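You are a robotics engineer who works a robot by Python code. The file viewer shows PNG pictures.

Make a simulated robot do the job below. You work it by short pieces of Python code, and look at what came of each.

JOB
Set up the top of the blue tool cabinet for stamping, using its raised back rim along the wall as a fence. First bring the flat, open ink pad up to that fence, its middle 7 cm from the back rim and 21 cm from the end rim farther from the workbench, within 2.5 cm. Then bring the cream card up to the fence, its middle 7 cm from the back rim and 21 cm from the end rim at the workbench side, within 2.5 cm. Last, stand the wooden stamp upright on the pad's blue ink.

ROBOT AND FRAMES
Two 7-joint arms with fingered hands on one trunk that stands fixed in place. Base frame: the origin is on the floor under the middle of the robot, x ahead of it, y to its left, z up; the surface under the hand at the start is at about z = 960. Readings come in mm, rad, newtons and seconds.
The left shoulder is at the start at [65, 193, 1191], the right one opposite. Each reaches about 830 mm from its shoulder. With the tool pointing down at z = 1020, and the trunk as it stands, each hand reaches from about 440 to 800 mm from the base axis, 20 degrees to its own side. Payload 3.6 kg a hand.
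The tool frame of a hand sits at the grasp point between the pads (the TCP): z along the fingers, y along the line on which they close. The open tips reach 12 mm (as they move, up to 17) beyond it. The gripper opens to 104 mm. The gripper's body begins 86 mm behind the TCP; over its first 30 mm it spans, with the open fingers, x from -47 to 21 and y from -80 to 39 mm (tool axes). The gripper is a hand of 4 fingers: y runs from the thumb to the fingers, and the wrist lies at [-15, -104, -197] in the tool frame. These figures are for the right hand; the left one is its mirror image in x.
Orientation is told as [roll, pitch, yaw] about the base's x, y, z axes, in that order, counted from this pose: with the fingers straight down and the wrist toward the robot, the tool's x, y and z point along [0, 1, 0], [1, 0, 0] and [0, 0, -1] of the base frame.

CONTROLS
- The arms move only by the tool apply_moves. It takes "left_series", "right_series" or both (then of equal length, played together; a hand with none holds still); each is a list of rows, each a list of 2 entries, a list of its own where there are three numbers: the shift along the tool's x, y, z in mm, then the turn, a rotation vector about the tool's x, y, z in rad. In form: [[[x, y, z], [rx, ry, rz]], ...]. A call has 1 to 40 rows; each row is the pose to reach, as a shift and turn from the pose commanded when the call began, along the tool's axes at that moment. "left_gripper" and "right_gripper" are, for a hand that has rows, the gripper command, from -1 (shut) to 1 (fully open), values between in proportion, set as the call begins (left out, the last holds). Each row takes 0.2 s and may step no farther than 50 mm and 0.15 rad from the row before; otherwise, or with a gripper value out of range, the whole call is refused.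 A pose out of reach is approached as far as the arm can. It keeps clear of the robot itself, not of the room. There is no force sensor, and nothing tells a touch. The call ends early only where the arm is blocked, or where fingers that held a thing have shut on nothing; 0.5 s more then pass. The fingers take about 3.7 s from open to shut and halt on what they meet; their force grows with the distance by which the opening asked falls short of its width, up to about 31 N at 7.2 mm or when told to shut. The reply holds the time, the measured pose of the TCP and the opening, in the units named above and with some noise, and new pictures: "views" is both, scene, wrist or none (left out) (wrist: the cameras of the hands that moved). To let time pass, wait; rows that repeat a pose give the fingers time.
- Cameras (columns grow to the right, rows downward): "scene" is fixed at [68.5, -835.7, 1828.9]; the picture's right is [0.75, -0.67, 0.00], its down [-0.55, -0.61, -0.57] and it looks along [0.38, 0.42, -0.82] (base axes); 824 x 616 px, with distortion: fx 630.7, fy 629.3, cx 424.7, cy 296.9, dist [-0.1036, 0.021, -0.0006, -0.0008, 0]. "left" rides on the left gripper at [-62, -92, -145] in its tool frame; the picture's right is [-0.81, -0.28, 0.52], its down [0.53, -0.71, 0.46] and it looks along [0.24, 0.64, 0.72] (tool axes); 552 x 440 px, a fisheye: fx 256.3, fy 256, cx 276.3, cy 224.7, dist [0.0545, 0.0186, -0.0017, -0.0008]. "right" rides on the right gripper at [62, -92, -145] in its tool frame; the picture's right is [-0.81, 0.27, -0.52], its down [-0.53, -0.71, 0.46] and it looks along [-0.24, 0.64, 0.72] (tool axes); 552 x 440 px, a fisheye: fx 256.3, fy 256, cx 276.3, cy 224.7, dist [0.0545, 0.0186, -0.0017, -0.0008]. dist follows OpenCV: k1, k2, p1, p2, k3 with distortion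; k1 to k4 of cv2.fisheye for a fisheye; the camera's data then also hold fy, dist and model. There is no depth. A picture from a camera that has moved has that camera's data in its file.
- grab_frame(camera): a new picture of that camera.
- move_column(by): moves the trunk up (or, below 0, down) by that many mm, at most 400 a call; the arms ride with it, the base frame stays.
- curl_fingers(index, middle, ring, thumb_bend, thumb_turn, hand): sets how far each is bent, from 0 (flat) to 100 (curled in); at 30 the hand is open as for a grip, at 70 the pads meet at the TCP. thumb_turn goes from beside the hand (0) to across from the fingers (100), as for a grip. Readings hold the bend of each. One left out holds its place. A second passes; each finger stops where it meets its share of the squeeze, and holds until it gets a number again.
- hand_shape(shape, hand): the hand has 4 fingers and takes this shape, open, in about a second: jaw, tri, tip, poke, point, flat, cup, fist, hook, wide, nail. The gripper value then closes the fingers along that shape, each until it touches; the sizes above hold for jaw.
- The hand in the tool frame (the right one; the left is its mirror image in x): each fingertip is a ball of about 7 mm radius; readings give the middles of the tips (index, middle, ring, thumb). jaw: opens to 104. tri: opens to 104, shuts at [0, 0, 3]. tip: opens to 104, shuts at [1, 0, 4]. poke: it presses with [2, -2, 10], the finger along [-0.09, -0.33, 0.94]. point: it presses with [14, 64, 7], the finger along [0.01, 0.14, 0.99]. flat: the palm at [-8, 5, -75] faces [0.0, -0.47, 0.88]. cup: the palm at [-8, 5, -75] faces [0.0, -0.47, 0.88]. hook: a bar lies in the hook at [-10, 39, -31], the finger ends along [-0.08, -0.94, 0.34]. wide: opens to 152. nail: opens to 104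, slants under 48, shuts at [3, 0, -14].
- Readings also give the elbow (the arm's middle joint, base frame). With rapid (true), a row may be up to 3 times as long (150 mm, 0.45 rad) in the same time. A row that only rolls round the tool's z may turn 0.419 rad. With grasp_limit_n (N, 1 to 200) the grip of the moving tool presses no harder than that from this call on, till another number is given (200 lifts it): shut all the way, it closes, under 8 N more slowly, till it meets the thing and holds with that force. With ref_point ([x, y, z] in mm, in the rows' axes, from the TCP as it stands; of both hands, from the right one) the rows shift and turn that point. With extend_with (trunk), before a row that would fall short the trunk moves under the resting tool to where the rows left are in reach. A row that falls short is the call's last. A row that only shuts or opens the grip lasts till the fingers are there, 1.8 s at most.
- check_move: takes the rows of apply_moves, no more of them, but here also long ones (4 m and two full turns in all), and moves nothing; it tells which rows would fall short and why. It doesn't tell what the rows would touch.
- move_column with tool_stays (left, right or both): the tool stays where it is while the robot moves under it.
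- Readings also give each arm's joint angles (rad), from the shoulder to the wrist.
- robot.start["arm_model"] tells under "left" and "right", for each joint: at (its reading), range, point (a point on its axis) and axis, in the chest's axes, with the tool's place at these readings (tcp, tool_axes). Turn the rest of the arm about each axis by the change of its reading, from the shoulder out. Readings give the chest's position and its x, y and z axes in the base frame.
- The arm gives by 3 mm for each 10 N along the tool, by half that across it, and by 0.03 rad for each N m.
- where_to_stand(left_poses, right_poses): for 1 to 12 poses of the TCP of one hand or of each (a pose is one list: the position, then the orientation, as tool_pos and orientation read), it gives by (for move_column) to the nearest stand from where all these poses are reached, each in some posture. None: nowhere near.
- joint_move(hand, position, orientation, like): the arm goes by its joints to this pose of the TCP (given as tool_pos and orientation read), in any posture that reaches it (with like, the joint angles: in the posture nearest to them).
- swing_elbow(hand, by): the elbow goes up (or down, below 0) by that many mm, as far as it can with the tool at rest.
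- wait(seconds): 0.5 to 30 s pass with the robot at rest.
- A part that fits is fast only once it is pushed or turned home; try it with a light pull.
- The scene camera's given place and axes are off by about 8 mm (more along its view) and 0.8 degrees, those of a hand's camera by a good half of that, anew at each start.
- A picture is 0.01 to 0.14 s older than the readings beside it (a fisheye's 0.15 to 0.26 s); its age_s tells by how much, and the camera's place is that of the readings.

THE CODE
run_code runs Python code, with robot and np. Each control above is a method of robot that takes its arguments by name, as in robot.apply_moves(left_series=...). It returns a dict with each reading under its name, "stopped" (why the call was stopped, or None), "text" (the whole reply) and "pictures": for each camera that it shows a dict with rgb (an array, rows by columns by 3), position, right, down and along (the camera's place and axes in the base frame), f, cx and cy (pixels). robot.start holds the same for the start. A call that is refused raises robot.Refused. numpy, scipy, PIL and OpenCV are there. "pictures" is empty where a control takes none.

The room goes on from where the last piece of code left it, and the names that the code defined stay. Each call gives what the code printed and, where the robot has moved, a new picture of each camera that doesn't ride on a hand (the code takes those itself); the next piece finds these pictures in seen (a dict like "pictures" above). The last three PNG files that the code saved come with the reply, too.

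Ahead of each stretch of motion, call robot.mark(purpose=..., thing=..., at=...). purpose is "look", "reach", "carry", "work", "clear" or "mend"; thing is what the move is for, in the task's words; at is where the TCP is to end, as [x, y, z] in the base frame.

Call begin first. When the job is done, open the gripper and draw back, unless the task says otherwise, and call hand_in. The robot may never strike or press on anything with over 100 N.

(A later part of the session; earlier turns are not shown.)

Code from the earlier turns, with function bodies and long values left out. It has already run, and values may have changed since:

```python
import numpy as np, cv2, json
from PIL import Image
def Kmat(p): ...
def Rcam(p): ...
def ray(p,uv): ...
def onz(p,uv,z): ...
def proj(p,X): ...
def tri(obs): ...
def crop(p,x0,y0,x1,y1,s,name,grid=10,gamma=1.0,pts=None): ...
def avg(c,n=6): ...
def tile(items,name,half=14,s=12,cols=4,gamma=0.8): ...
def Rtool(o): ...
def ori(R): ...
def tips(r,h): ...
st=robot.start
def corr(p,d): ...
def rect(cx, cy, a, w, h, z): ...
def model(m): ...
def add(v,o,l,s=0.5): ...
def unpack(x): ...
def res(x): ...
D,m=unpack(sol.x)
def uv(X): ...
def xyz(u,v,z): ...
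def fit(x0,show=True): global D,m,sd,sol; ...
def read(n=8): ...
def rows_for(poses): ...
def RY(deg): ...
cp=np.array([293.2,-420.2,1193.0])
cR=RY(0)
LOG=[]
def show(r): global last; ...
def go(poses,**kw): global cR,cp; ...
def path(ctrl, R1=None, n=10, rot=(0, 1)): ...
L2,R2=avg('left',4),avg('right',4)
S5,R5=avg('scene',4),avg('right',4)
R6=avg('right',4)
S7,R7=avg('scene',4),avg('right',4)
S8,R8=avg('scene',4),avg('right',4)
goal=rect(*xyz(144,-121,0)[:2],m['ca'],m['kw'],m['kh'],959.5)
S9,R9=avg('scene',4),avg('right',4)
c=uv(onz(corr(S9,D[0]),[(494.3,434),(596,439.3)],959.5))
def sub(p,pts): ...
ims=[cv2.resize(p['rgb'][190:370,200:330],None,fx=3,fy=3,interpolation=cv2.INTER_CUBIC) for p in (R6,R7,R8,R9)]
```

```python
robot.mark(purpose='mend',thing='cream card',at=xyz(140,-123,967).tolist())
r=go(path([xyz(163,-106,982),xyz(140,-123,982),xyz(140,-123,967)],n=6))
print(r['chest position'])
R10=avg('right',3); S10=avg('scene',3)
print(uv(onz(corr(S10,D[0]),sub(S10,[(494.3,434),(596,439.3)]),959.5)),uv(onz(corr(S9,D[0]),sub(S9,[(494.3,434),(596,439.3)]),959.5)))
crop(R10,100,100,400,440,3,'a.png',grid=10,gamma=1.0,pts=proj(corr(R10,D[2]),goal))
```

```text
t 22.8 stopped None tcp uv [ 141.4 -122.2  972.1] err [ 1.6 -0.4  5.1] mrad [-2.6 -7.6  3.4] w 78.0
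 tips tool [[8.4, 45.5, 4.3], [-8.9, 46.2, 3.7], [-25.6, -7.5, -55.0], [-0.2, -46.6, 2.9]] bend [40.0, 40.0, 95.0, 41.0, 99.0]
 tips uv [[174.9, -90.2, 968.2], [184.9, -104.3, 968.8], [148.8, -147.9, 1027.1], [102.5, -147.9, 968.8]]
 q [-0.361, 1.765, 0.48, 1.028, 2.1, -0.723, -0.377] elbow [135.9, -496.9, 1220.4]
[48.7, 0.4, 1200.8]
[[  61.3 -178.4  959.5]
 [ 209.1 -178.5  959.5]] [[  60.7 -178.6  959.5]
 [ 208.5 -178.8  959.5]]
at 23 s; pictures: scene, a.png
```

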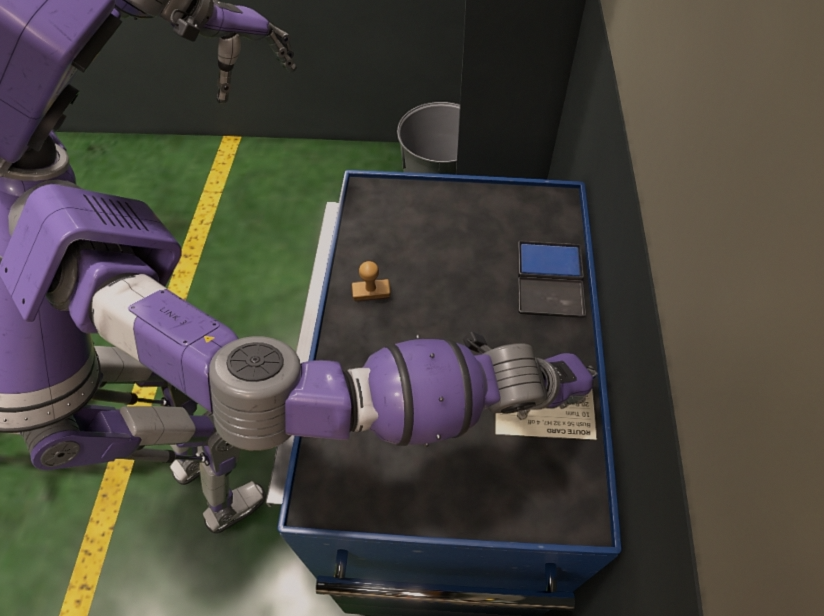

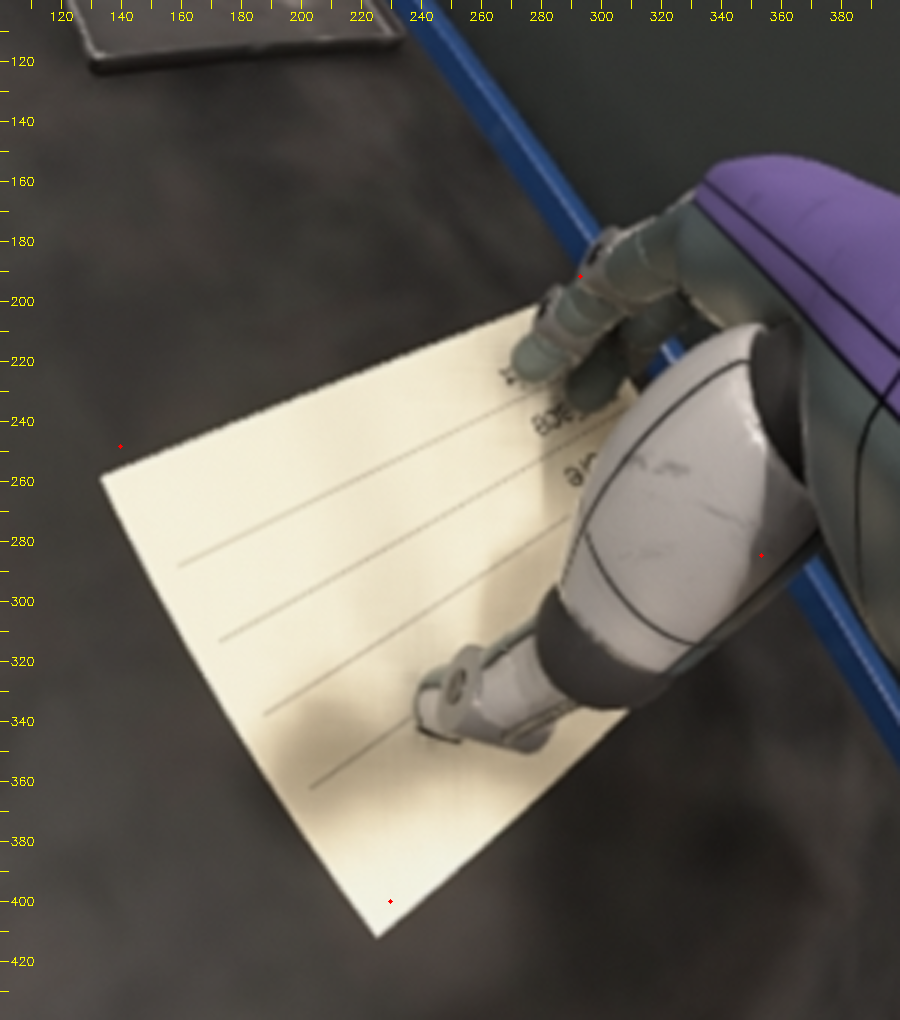

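```python
robot.mark(purpose='work',thing='cream card',at=xyz(153,-118,965.5).tolist())
r=go(path([xyz(141,-123,965.5),xyz(153,-118,965.5)],n=5))
print(r['chest position'])
R11=avg('right',3); S11=avg('scene',3)
crop(R11,100,100,400,440,3,'a.png',grid=10,gamma=1.0,pts=proj(corr(R11,D[2]),goal))
crop(S11,480,340,630,460,6,'b.png',grid=10,gamma=.9,pts=proj(corr(S11,D[0]),goal))
```

```text
t 24.3 stopped None tcp uv [ 151.2 -117.7  971.3] err [-1.1  1.5  5.8] mrad [ 3.7 -1.8  3.4] w 73.1
 tips tool [[9.4, 40.9, 5.2], [-9.4, 41.3, 4.4], [-25.3, -5.8, -61.0], [1.1, -42.6, 4.3]] bend [43.0, 43.0, 99.0, 42.0, 99.0]
 tips uv [[180.2, -87.4, 966.2], [190.8, -102.9, 966.9], [160.2, -142.3, 1032.2], [114.9, -140.1, 967.0]]
 q [-0.503, 1.836, 0.539, 0.916, 2.253, -0.726, -0.466] elbow [158.9, -488.2, 1227.7]
[48.3, 0.8, 1200.7]
at 24 s; pictures: scene, a.png, b.png
```

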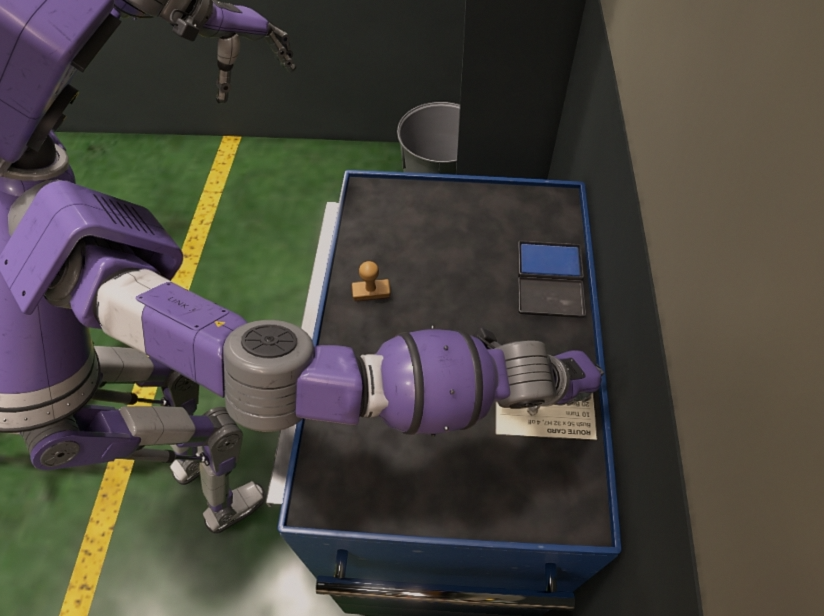

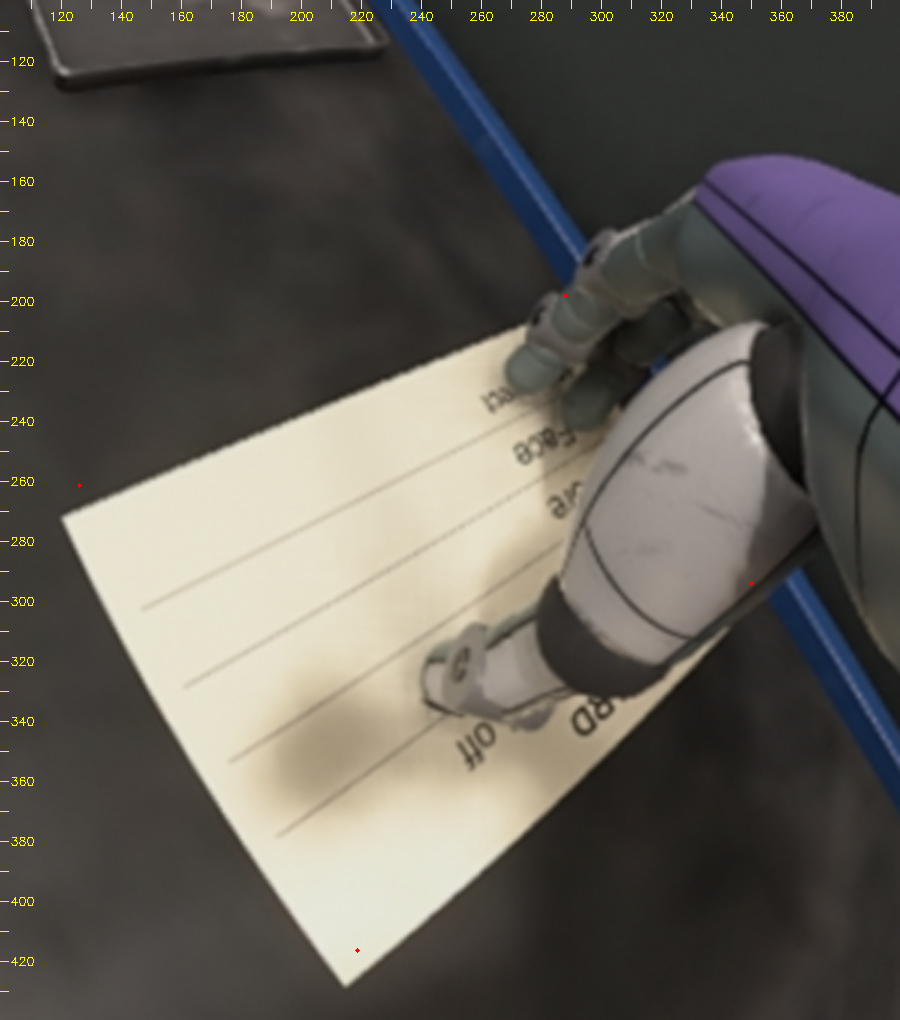

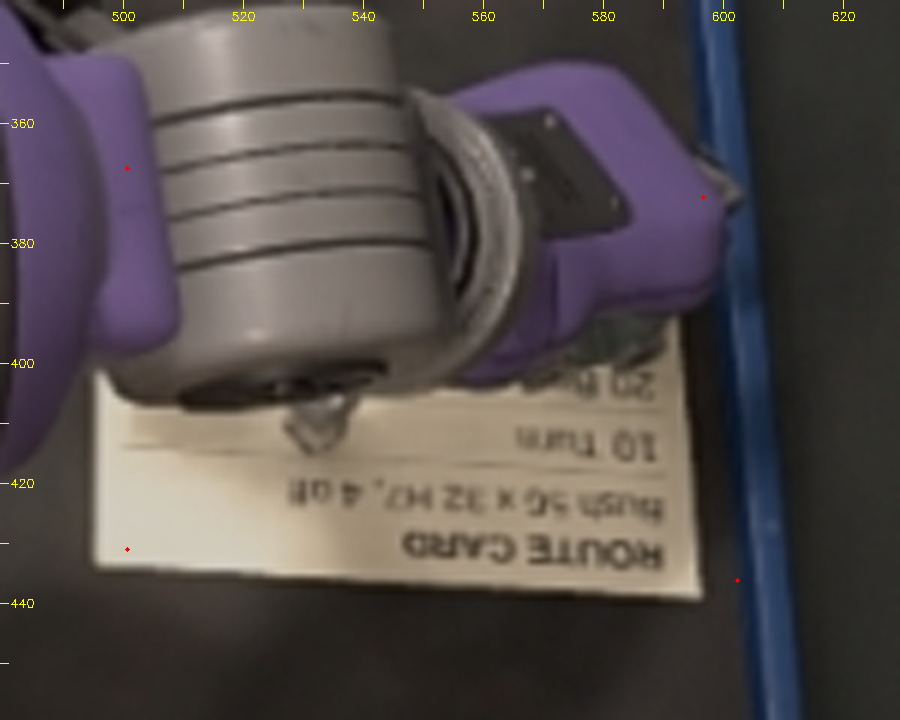

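```python
R11=avg('right',8)
crop(R11,290,250,410,400,7,'a.png',grid=10,gamma=.45)
crop(R11,180,60,340,260,5,'b.png',grid=10,gamma=.45)
crop(R9,290,250,410,400,7,'c.png',grid=10,gamma=.45)
print(uv(onz(corr(S11,D[0]),sub(S11,[(495,434),(596.5,439.3)]),959.5)))
print(last['text'])
```

```text
[[  62.  -178.3  959.5]
 [ 209.7 -178.5  959.5]]
time_s: 24.3
left_tool_pos: [413.7, -63.9, 1242.0]
left_orientation: [-0.002, 0.0, -0.001]
left_gripper_width: 103.4
left_shape: jaw
left_bend: [30.0, 30.0, 30.0, 30.0, 97.0]
left_fingertips: [[-5.5, 58.0, 2.4], [11.1, 58.9, 4.2], [28.6, 59.8, 0.2], [0.6, -59.4, 2.2]]
left_joint angles: [2.419, 0.147, -1.133, 1.775, -1.756, 2.004, -1.611]
left_elbow: [348.8, 212.2, 1323.6]
right_tool_pos: [494.9, -657.6, 971.3]
right_orientation: [0.004, -0.001, -0.206]
right_gripper_width: 73.1
right_shape: tri
right_bend: [43.0, 43.0, 99.0, 42.0, 99.0]
right_fingertips: [[9.4, 40.9, 5.2], [-9.4, 41.3, 4.4], [-25.3, -5.8, -61.0], [1.1, -42.6, 4.3]]
right_joint angles: [-0.503, 1.836, 0.539, 0.916, 2.253, -0.726, -0.466]
right_elbow: [158.9, -488.2, 1227.7]
right joints allow a turn about the tool's z of: [1.92, -0.349]
trunk travel left (down, up): [-423.0, 113.0]
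chest position: [48.3, 0.8, 1200.7]
chest axes: [[0.8979, -0.0004, -0.4402], [0.0, 1.0, -0.0009], [0.4402, 0.0008, 0.8979]]
at 24 s; pictures: a.png, b.png, c.png
```

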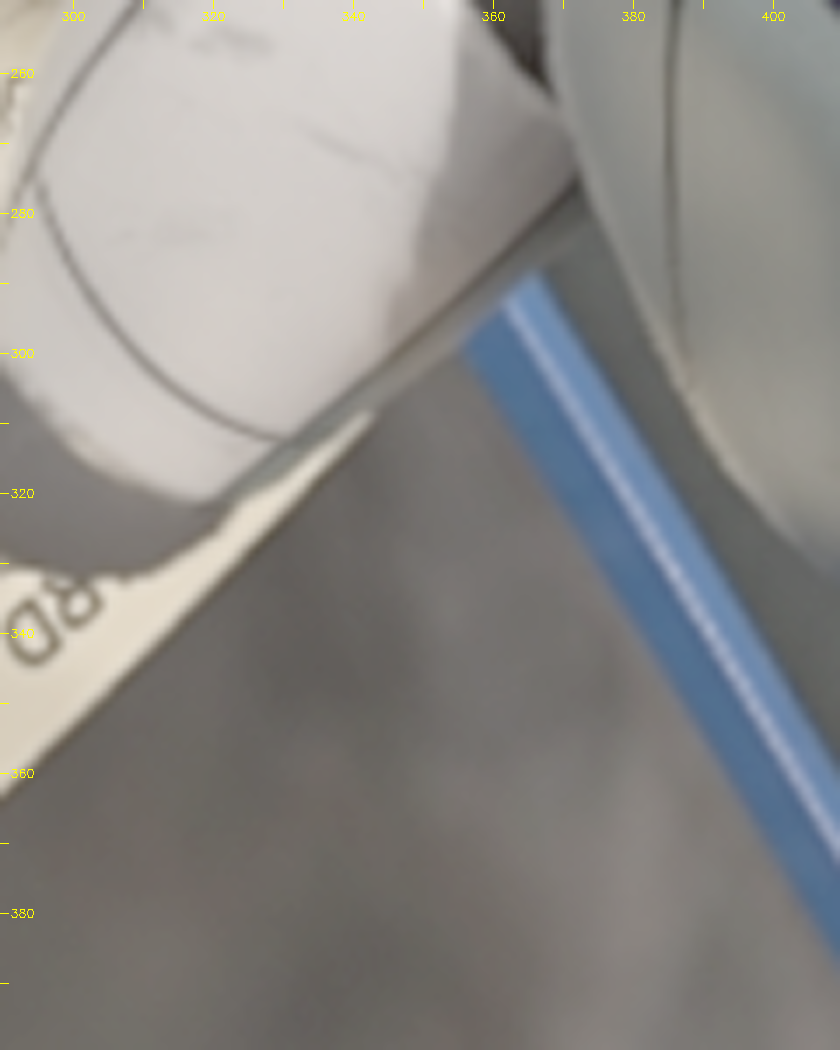

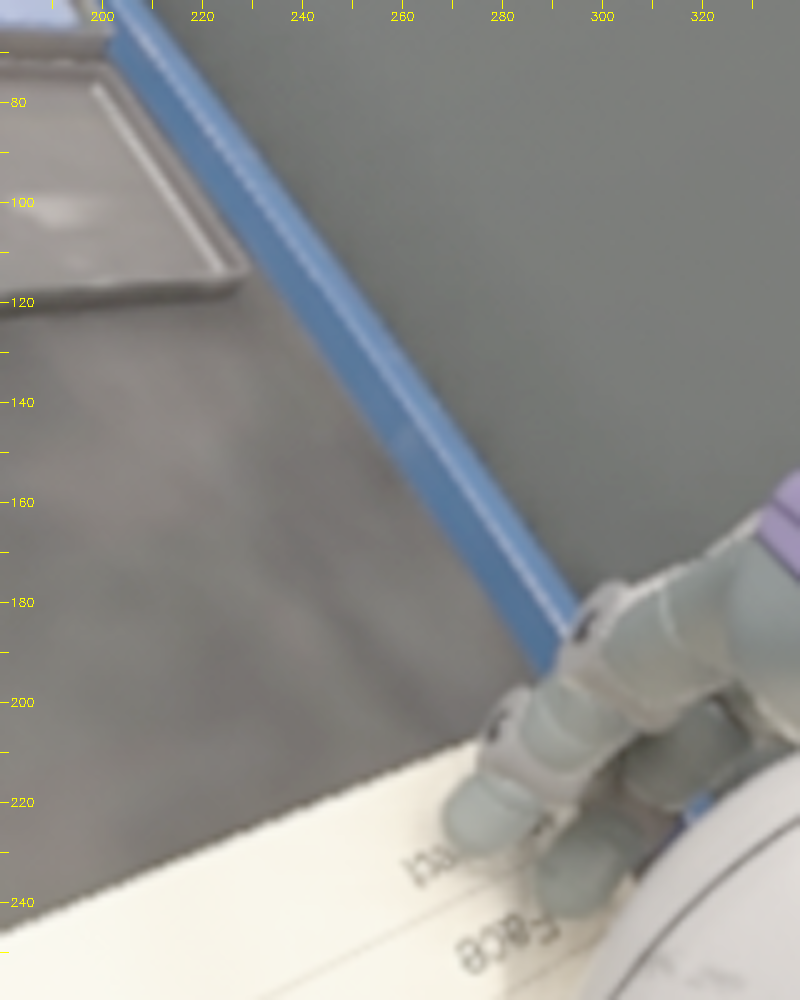

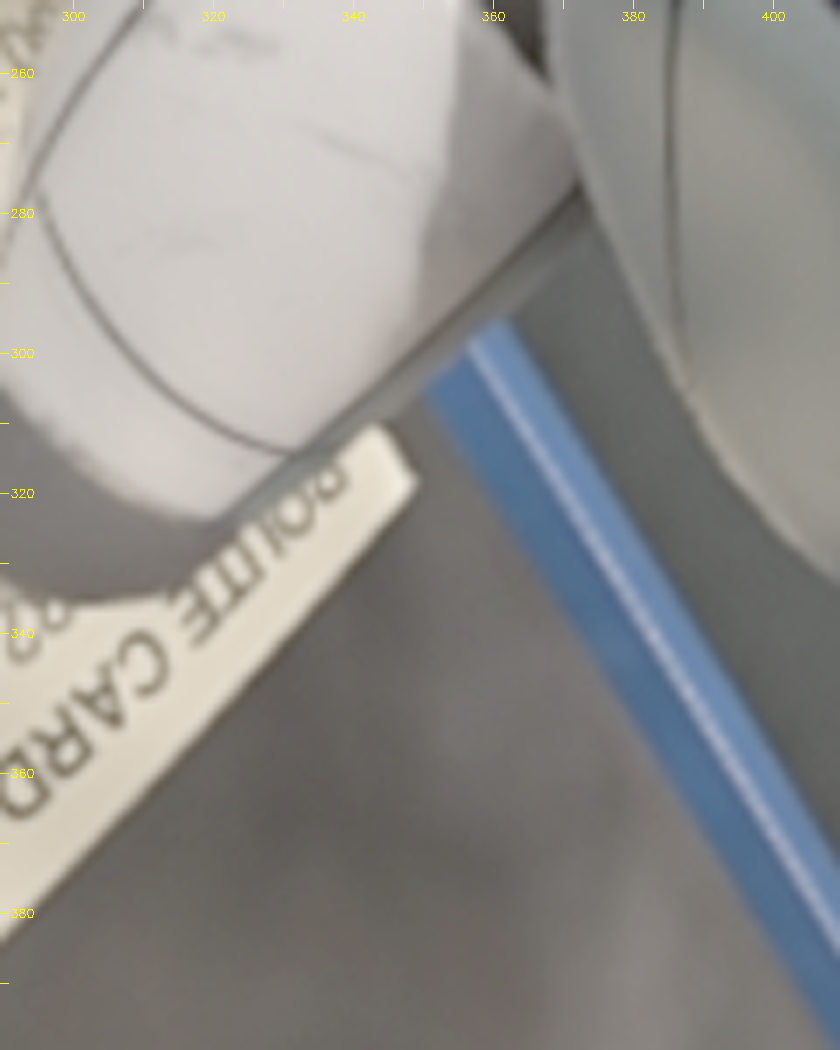

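```python
robot.mark(purpose='work',thing='cream card',at=xyz(163,-116,968.5).tolist())
r=go([(xyz(153.5,-118,968.3),cR),(xyz(155.5,-117.5,968.5),cR),(xyz(158.5,-117,968.5),cR),(xyz(161.5,-116.3,968.5),cR),(xyz(163,-116,968.5),cR)])
print(r['chest position'])
R12=avg('right',3); S12=avg('scene',3)
crop(R12,100,100,400,440,3,'a.png',grid=10,gamma=.8,pts=proj(corr(R12,D[2]),goal))
crop(S12,480,340,630,460,6,'b.png',grid=10,gamma=.9,pts=proj(corr(S12,D[0]),goal))
```

```text
t 25.8 stopped None tcp uv [ 160.9 -115.4  971.6] err [-1.1  1.9  3.1] mrad [ 2.7 -1.6  3.4] w 74.5
 tips tool [[7.7, 43.5, 5.4], [-9.3, 42.6, 2.8], [-25.3, -5.8, -61.0], [0.9, -43.0, 3.3]] bend [42.0, 43.0, 99.0, 41.0, 99.0]
 tips uv [[193.1, -85.1, 966.3], [201.6, -99.8, 968.8], [170.0, -139.9, 1032.5], [124.4, -138.2, 968.3]]
 q [-0.599, 1.881, 0.588, 0.829, 2.344, -0.738, -0.527] elbow [175.6, -485.3, 1224.9]
[48.7, 0.3, 1200.7]
at 26 s; pictures: scene, a.png, b.png
```

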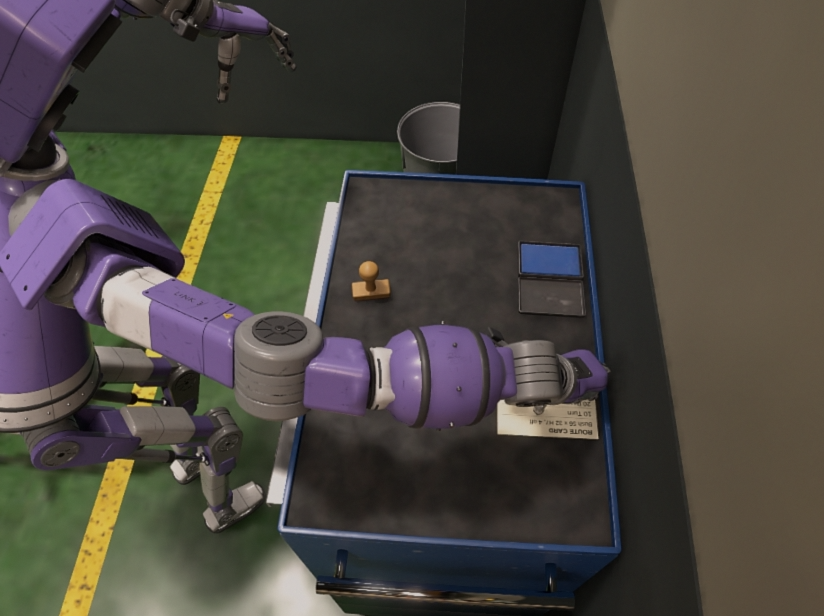

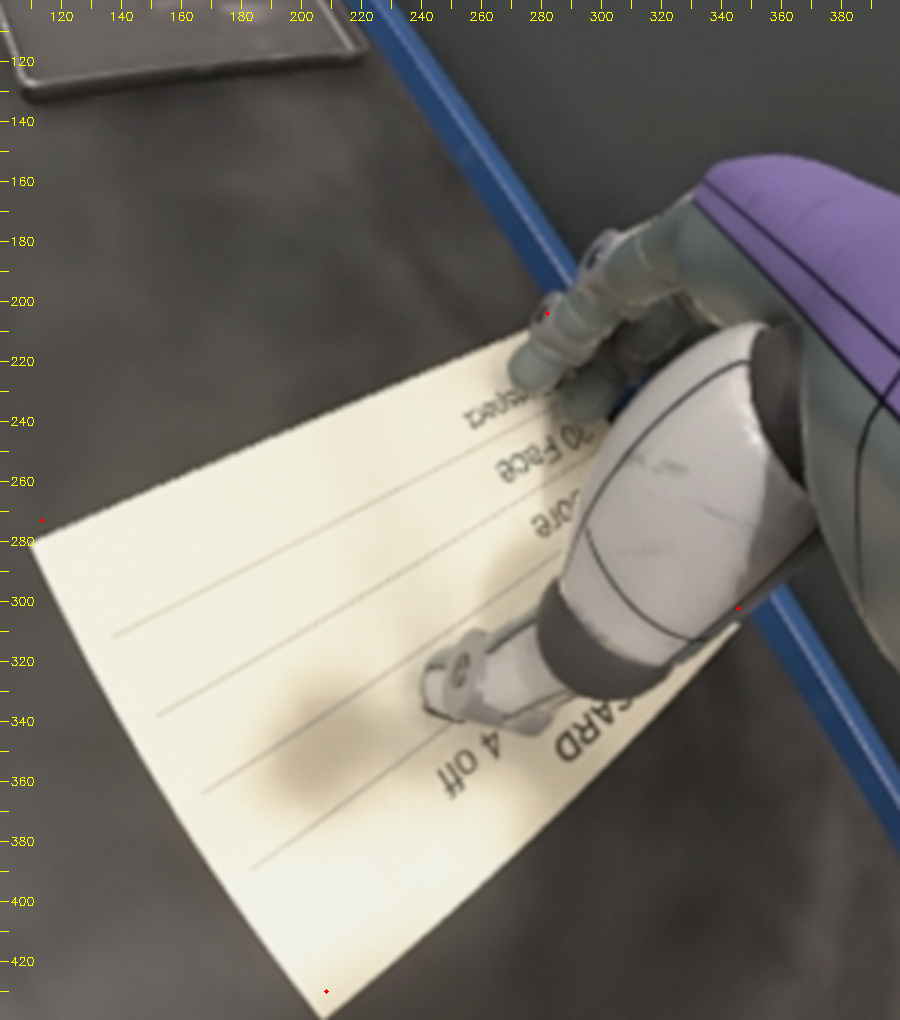

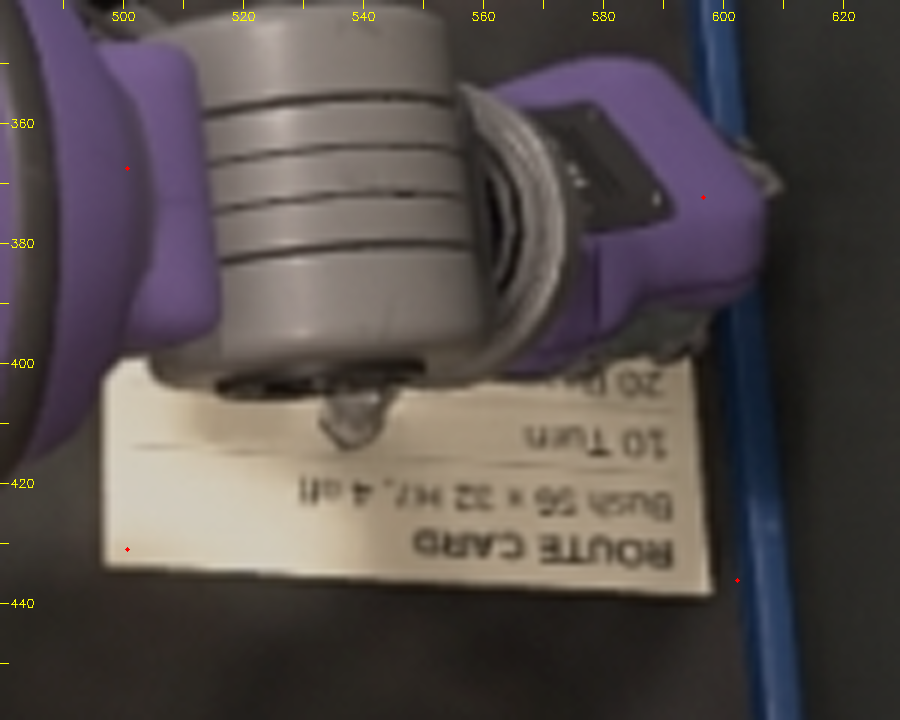

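```python
plan=[(xyz(160,-116,1000),cR),(xyz(-148,59,1070),RY(-8)),(xyz(-148,59,1025),RY(-8)),(xyz(-148,59,1070),RY(-8)),(xyz(152.6,142,1075),RY(-19)),(xyz(152.6,142,1038),RY(-19)),(xyz(140,138,1100),RY(-19))]
t=robot.check_move(right_series=rows_for(plan))['text']; print(t)
assert 'every row is in reach' in t
robot.mark(purpose='clear',thing='cream card',at=xyz(159,-114,998).tolist())
r=go(path([xyz(163,-116,988),xyz(159,-114,998)],n=3))
robot.mark(purpose='reach',thing='wooden stamp',at=xyz(-148,59,1025).tolist())
r=go(path([xyz(120,-95,1075),xyz(-110,38,1110),xyz(-148,59,1068)],RY(-8),n=13),right_gripper=0.15)
S13,L13,R13=avg('scene',3),avg('left',3),avg('right',3)
ball=xyz(-148,59,1022.7)
crop(R13,100,140,400,440,3,'a.png',grid=10,gamma=.9,pts=proj(corr(R13,D[2]),ball))
crop(L13,400,60,552,290,5,'b.png',grid=10,gamma=.9,pts=proj(corr(L13,D[1]),ball))
crop(S13,480,230,630,460,5,'c.png',grid=10,gamma=.8)
```

```text
every row is in reach
right fingertips at the last pose, as now bent (base frame): [[710.0, -475.0, 1096.0], [705.0, -491.0, 1098.0], [653.0, -490.0, 1162.0], [627.0, -454.0, 1098.0]]
t 27.0 stopped None tcp uv [ 158.1 -113.7  998.7] err [-0.4  0.9  0.7] mrad [-0.6  2.2  3.4] w 78.5
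 tips tool [[8.1, 46.3, 4.4], [-9.1, 46.3, 4.8], [-25.3, -6.7, -54.6], [0.0, -46.7, 2.8]] bend [40.0, 40.0, 95.0, 39.0, 99.0]
 tips uv [[192.4, -81.6, 994.2], [201.8, -96.0, 993.8], [166.4, -138.4, 1053.3], [119.0, -139.3, 996.0]]
 q [-0.456, 1.868, 0.539, 0.881, 2.231, -0.792, -0.449] elbow [163.8, -487.9, 1233.5]
t 30.1 stopped None tcp uv [-150.2   58.  1066.8] err [-2.3  0.8 -1.2] mrad [ 1.6  3.8 -5.4] w 58.9
 tips tool [[8.5, 37.1, 4.1], [-8.9, 37.1, 3.0], [-25.3, -6.7, -54.6], [-1.0, -38.2, 2.8]] bend [47.0, 47.0, 95.0, 48.0, 100.0]
 tips uv [[-125.5, 87.0, 1062.6], [-115.1, 73.0, 1063.6], [-140.2, 33.8, 1121.4], [-180.2, 34.3, 1064.2]]
 q [0.262, 1.546, 0.51, 2.375, 1.264, -1.424, 0.941] elbow [92.4, -505.9, 1194.0]
at 30 s; pictures: scene, a.png, b.png, c.png
```

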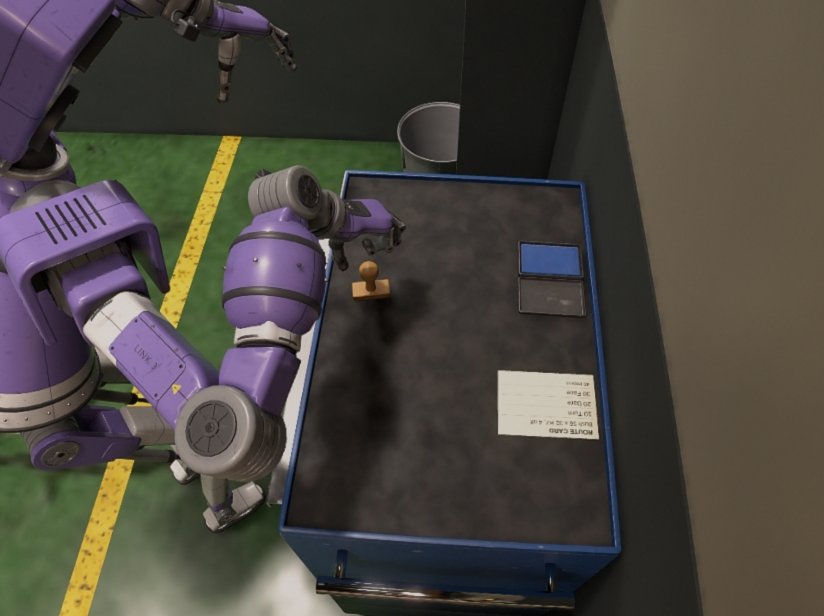

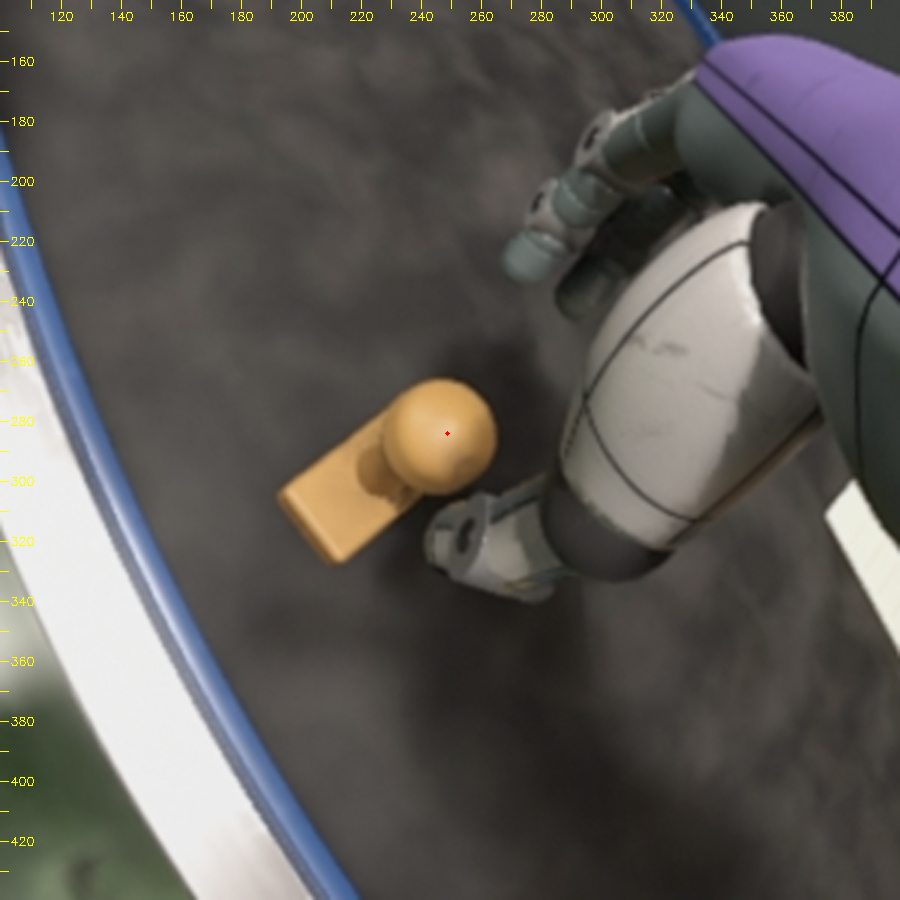

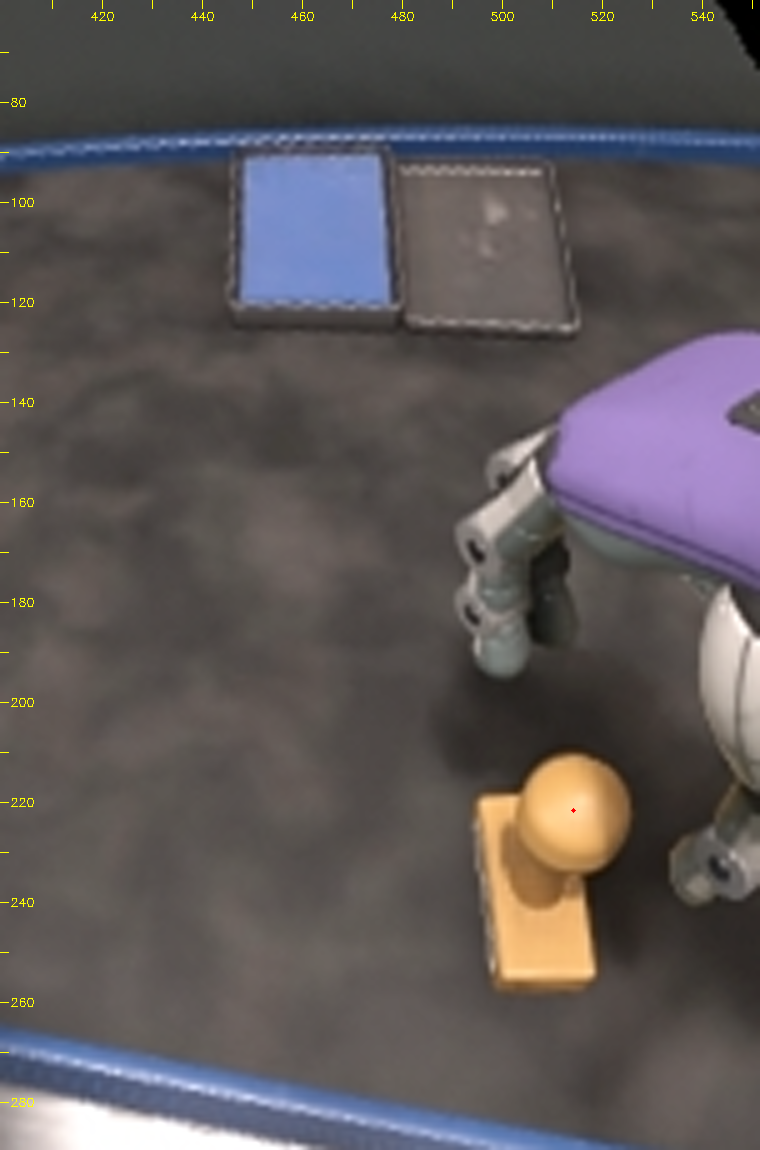

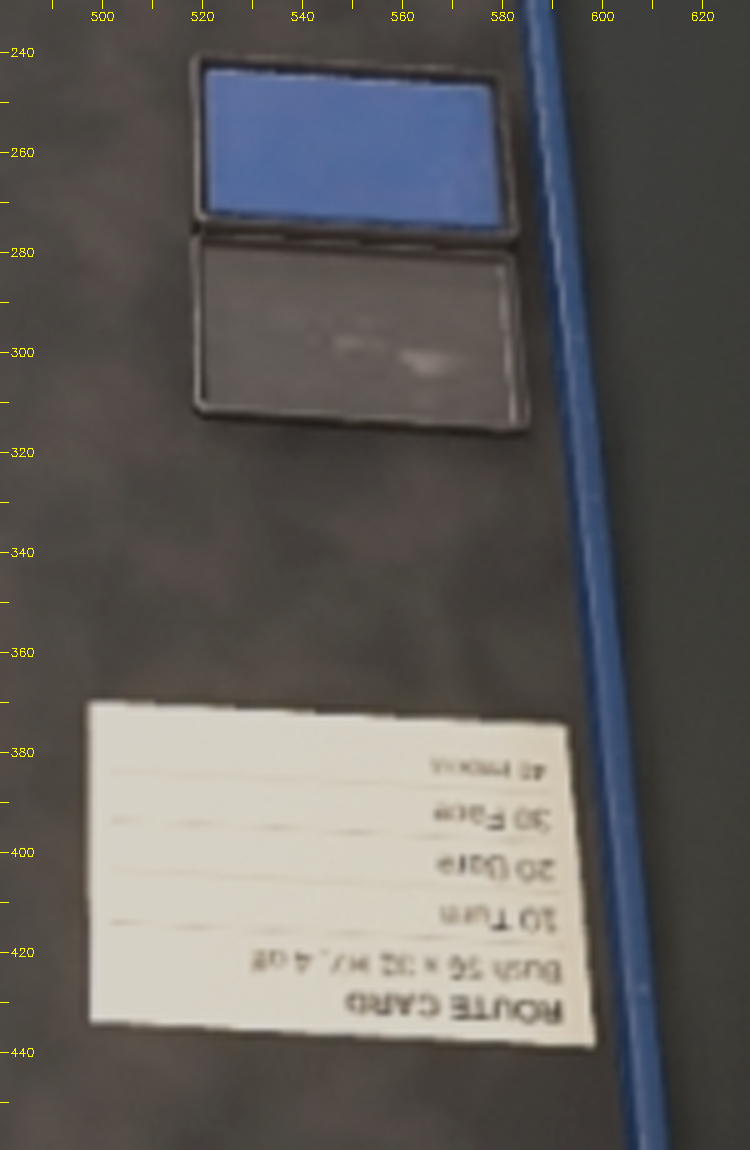

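```python
Sc,Lc,Rc=corr(S13,D[0]),corr(L13,D[1]),corr(R13,D[2])
cc=uv(onz(Sc,[(497.2,369.8),(592.8,374.6),(598.8,438.8),(497.5,434)],959.5)); print('card',cc,cc.mean(0))
ii=uv(onz(Sc,[(521,243.3),(577.6,246.5),(580,275),(521.2,272)],m['pz'])); print('ink',ii,ii.mean(0))
X,e=tri([(Sc,(368.3,270.3)),(Lc,(514.3,222)),(Rc,(246.3,285))]); print(uv(X),e)
print(uv(onz(Rc,[(246.3,285)],1021.5)))
X2,e=tri([(corr(R2,D[2]),(127,203)),(Rc,(246.3,285))]); print(uv(X2),e)
g=(X+onz(Rc,[(246.3,285)],1021.5)[0])/2; g[2]=1024
robot.mark(purpose='reach',thing='wooden stamp',at=g.tolist())
r=go(path([g+np.array([1.5,-.4,0])],n=5))
S14,L14,R14=avg('scene',3),avg('left',3),avg('right',3)
crop(R14,160,180,380,400,4,'a.png',grid=10,gamma=.9,pts=proj(corr(R14,D[2]),np.vstack([tips(r,'right'),np.array(r['right_tool_pos'])-[0,0,2.5]])))
crop(L14,440,150,552,290,6,'b.png',grid=10,gamma=.9)
crop(S14,310,210,430,320,7,'c.png',grid=10,gamma=.7)
```

```text
card [[  63.6  -72.7  959.5]
 [ 212.3  -72.   959.5]
 [ 213.3 -177.7  959.5]
 [  64.7 -178.7  959.5]] [ 138.5 -125.3  959.5]
ink [[103.4 172.7 972.2]
 [202.8 172.5 972.2]
 [202.4 110.3 972.2]
 [102.5 109.8 972.2]] [152.8 141.3 972.2]
[-148.6   59.2 1021.6] [array([-0.3,  0.2]), array([-0.4,  0.3]), array([ 1.2, -0.5])]
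[[-149.7   59.3 1021.5]]
[-147.3   59.7 1017.7] [array([-0.9,  0.4]), array([ 0. , -0.5])]
t 31.6 stopped None tcp uv [-148.7   58.9 1025.9] err [-1.4 -0.2  1.9] mrad [ 2.5  3.7 -5.4] w 58.9
 tips tool [[8.5, 37.1, 4.1], [-8.9, 37.1, 3.0], [-25.3, -6.7, -54.6], [-1.0, -38.2, 2.8]] bend [47.0, 47.0, 95.0, 48.0, 100.0]
 tips uv [[-124.0, 87.9, 1021.7], [-113.6, 73.9, 1022.7], [-138.7, 34.6, 1080.5], [-178.7, 35.2, 1023.3]]
 q [0.199, 1.482, 0.433, 2.402, 1.122, -1.368, 0.955] elbow [86.3, -503.2, 1170.7]
at 32 s; pictures: scene, a.png, b.png, c.png
```

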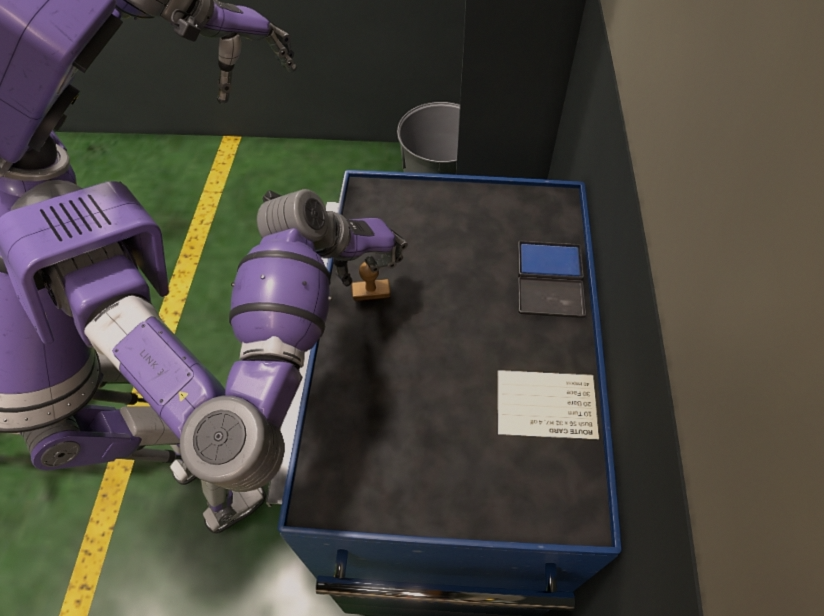

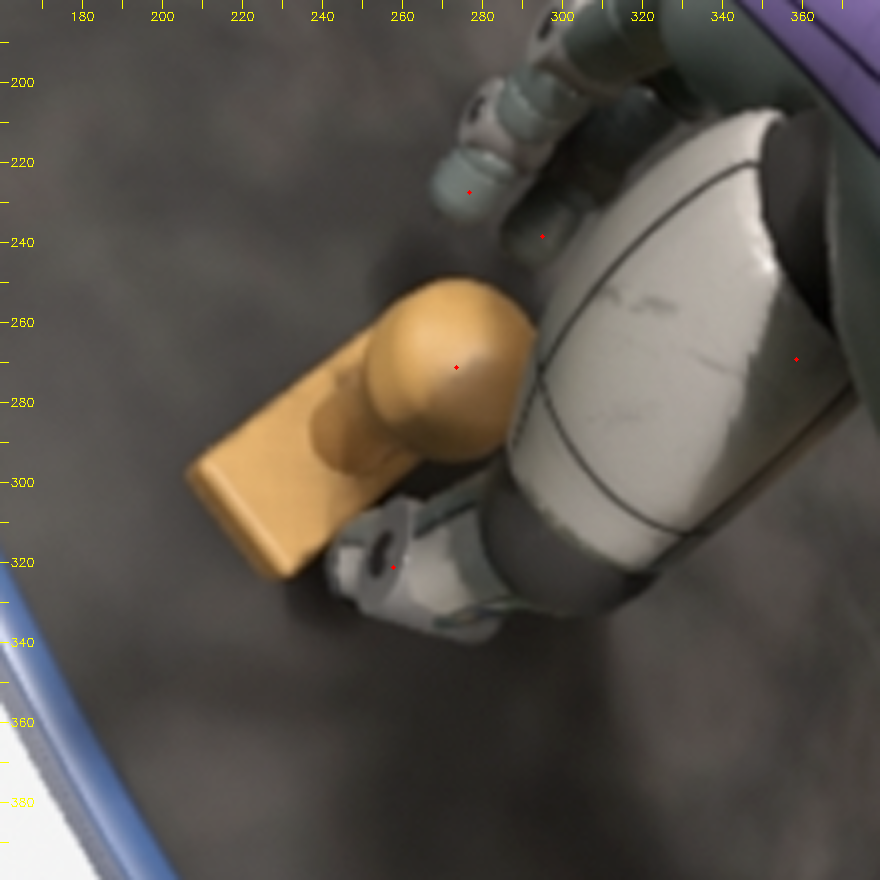

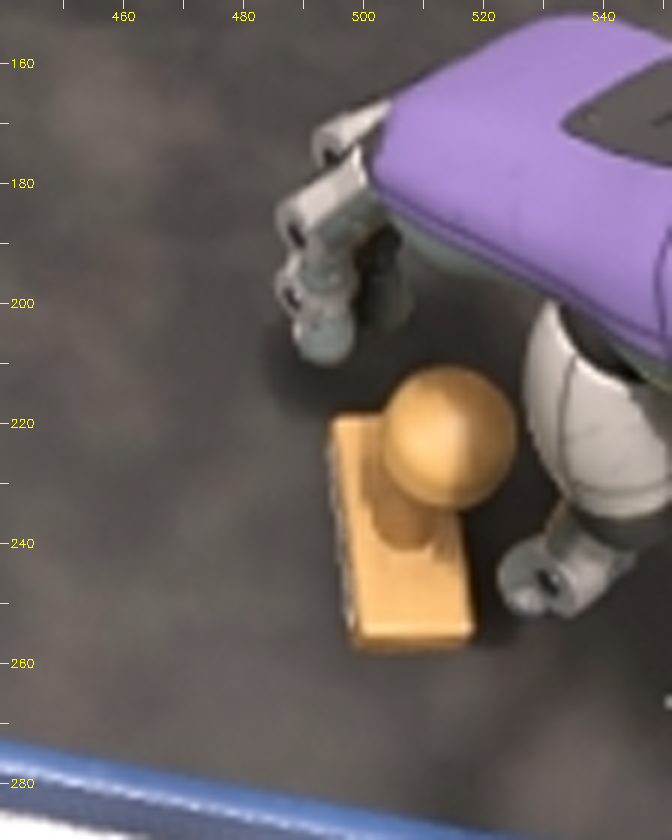

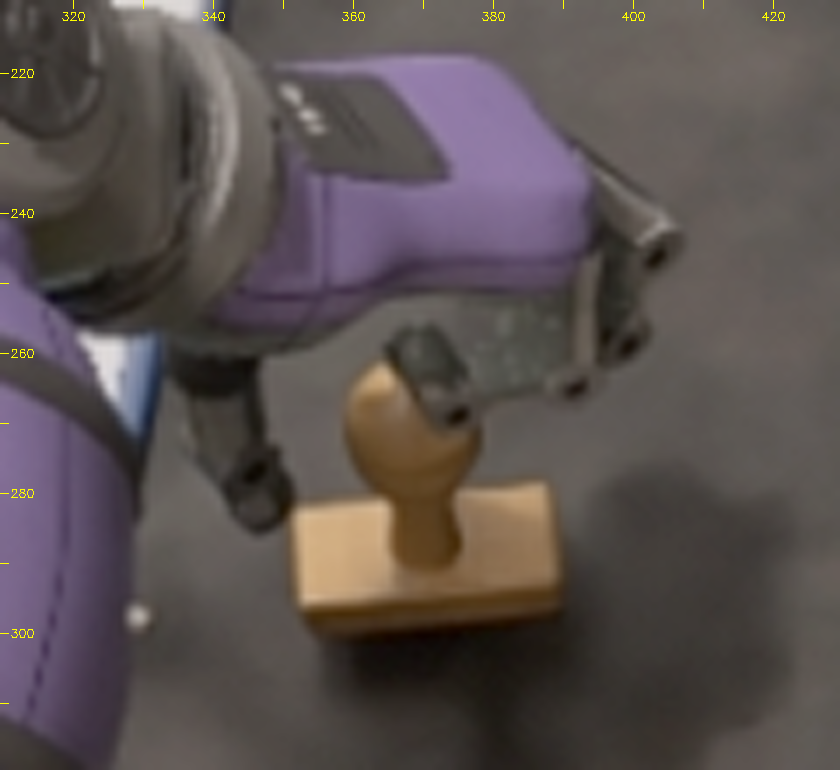

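```python
p=cp+np.array([0,0,-3.0])
robot.mark(purpose='reach',thing='wooden stamp',at=p.tolist())
r=go([(p,cR)]*2,right_gripper=-1,grasp_limit_n=10)
print(r['text'][-500:])
S15,L15,R15=avg('scene',3),avg('left',3),avg('right',3)
crop(R15,160,180,380,400,4,'a.png',grid=10,gamma=.9,pts=proj(corr(R15,D[2]),tips(r,'right')))
crop(L15,440,150,552,290,6,'b.png',grid=10,gamma=.9)
crop(S15,310,210,430,320,7,'c.png',grid=10,gamma=.7)
```

```text
t 32.4 stopped None tcp uv [-149.3   59.1 1022.1] err [-1.7  0.4  1.1] mrad [ 2.8  5.7 -5.4] w 41.6
 tips tool [[7.7, 27.0, 3.0], [-8.5, 27.0, 4.1], [-25.3, -6.7, -54.6], [0.0, -28.8, 3.1]] bend [54.0, 54.0, 95.0, 51.0, 100.0]
 tips uv [[-132.3, 81.4, 1019.0], [-122.6, 68.4, 1017.8], [-139.2, 34.9, 1076.7], [-172.4, 41.9, 1019.2]]
 q [0.194, 1.468, 0.431, 2.403, 1.11, -1.372, 0.949] elbow [85.8, -503.1, 1163.3]
_width: 41.6
right_shape: tri
right_bend: [54.0, 54.0, 95.0, 51.0, 100.0]
right_fingertips: [[7.7, 27.0, 3.0], [-8.5, 27.0, 4.1], [-25.3, -6.7, -54.6], [0.0, -28.8, 3.1]]
right_joint angles: [0.194, 1.468, 0.431, 2.403, 1.11, -1.372, 0.949]
right_elbow: [85.8, -503.1, 1163.3]
right joints allow a turn about the tool's z of: [2.269, -3.84]
trunk travel left (down, up): [-423.0, 113.0]
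chest position: [48.1, -0.3, 1199.6]
chest axes: [[0.8974, 0.0, -0.4412], [0.0, 1.0, 0.0], [0.4412, 0.0, 0.8974]]
at 33 s; pictures: scene, a.png, b.png, c.png
```

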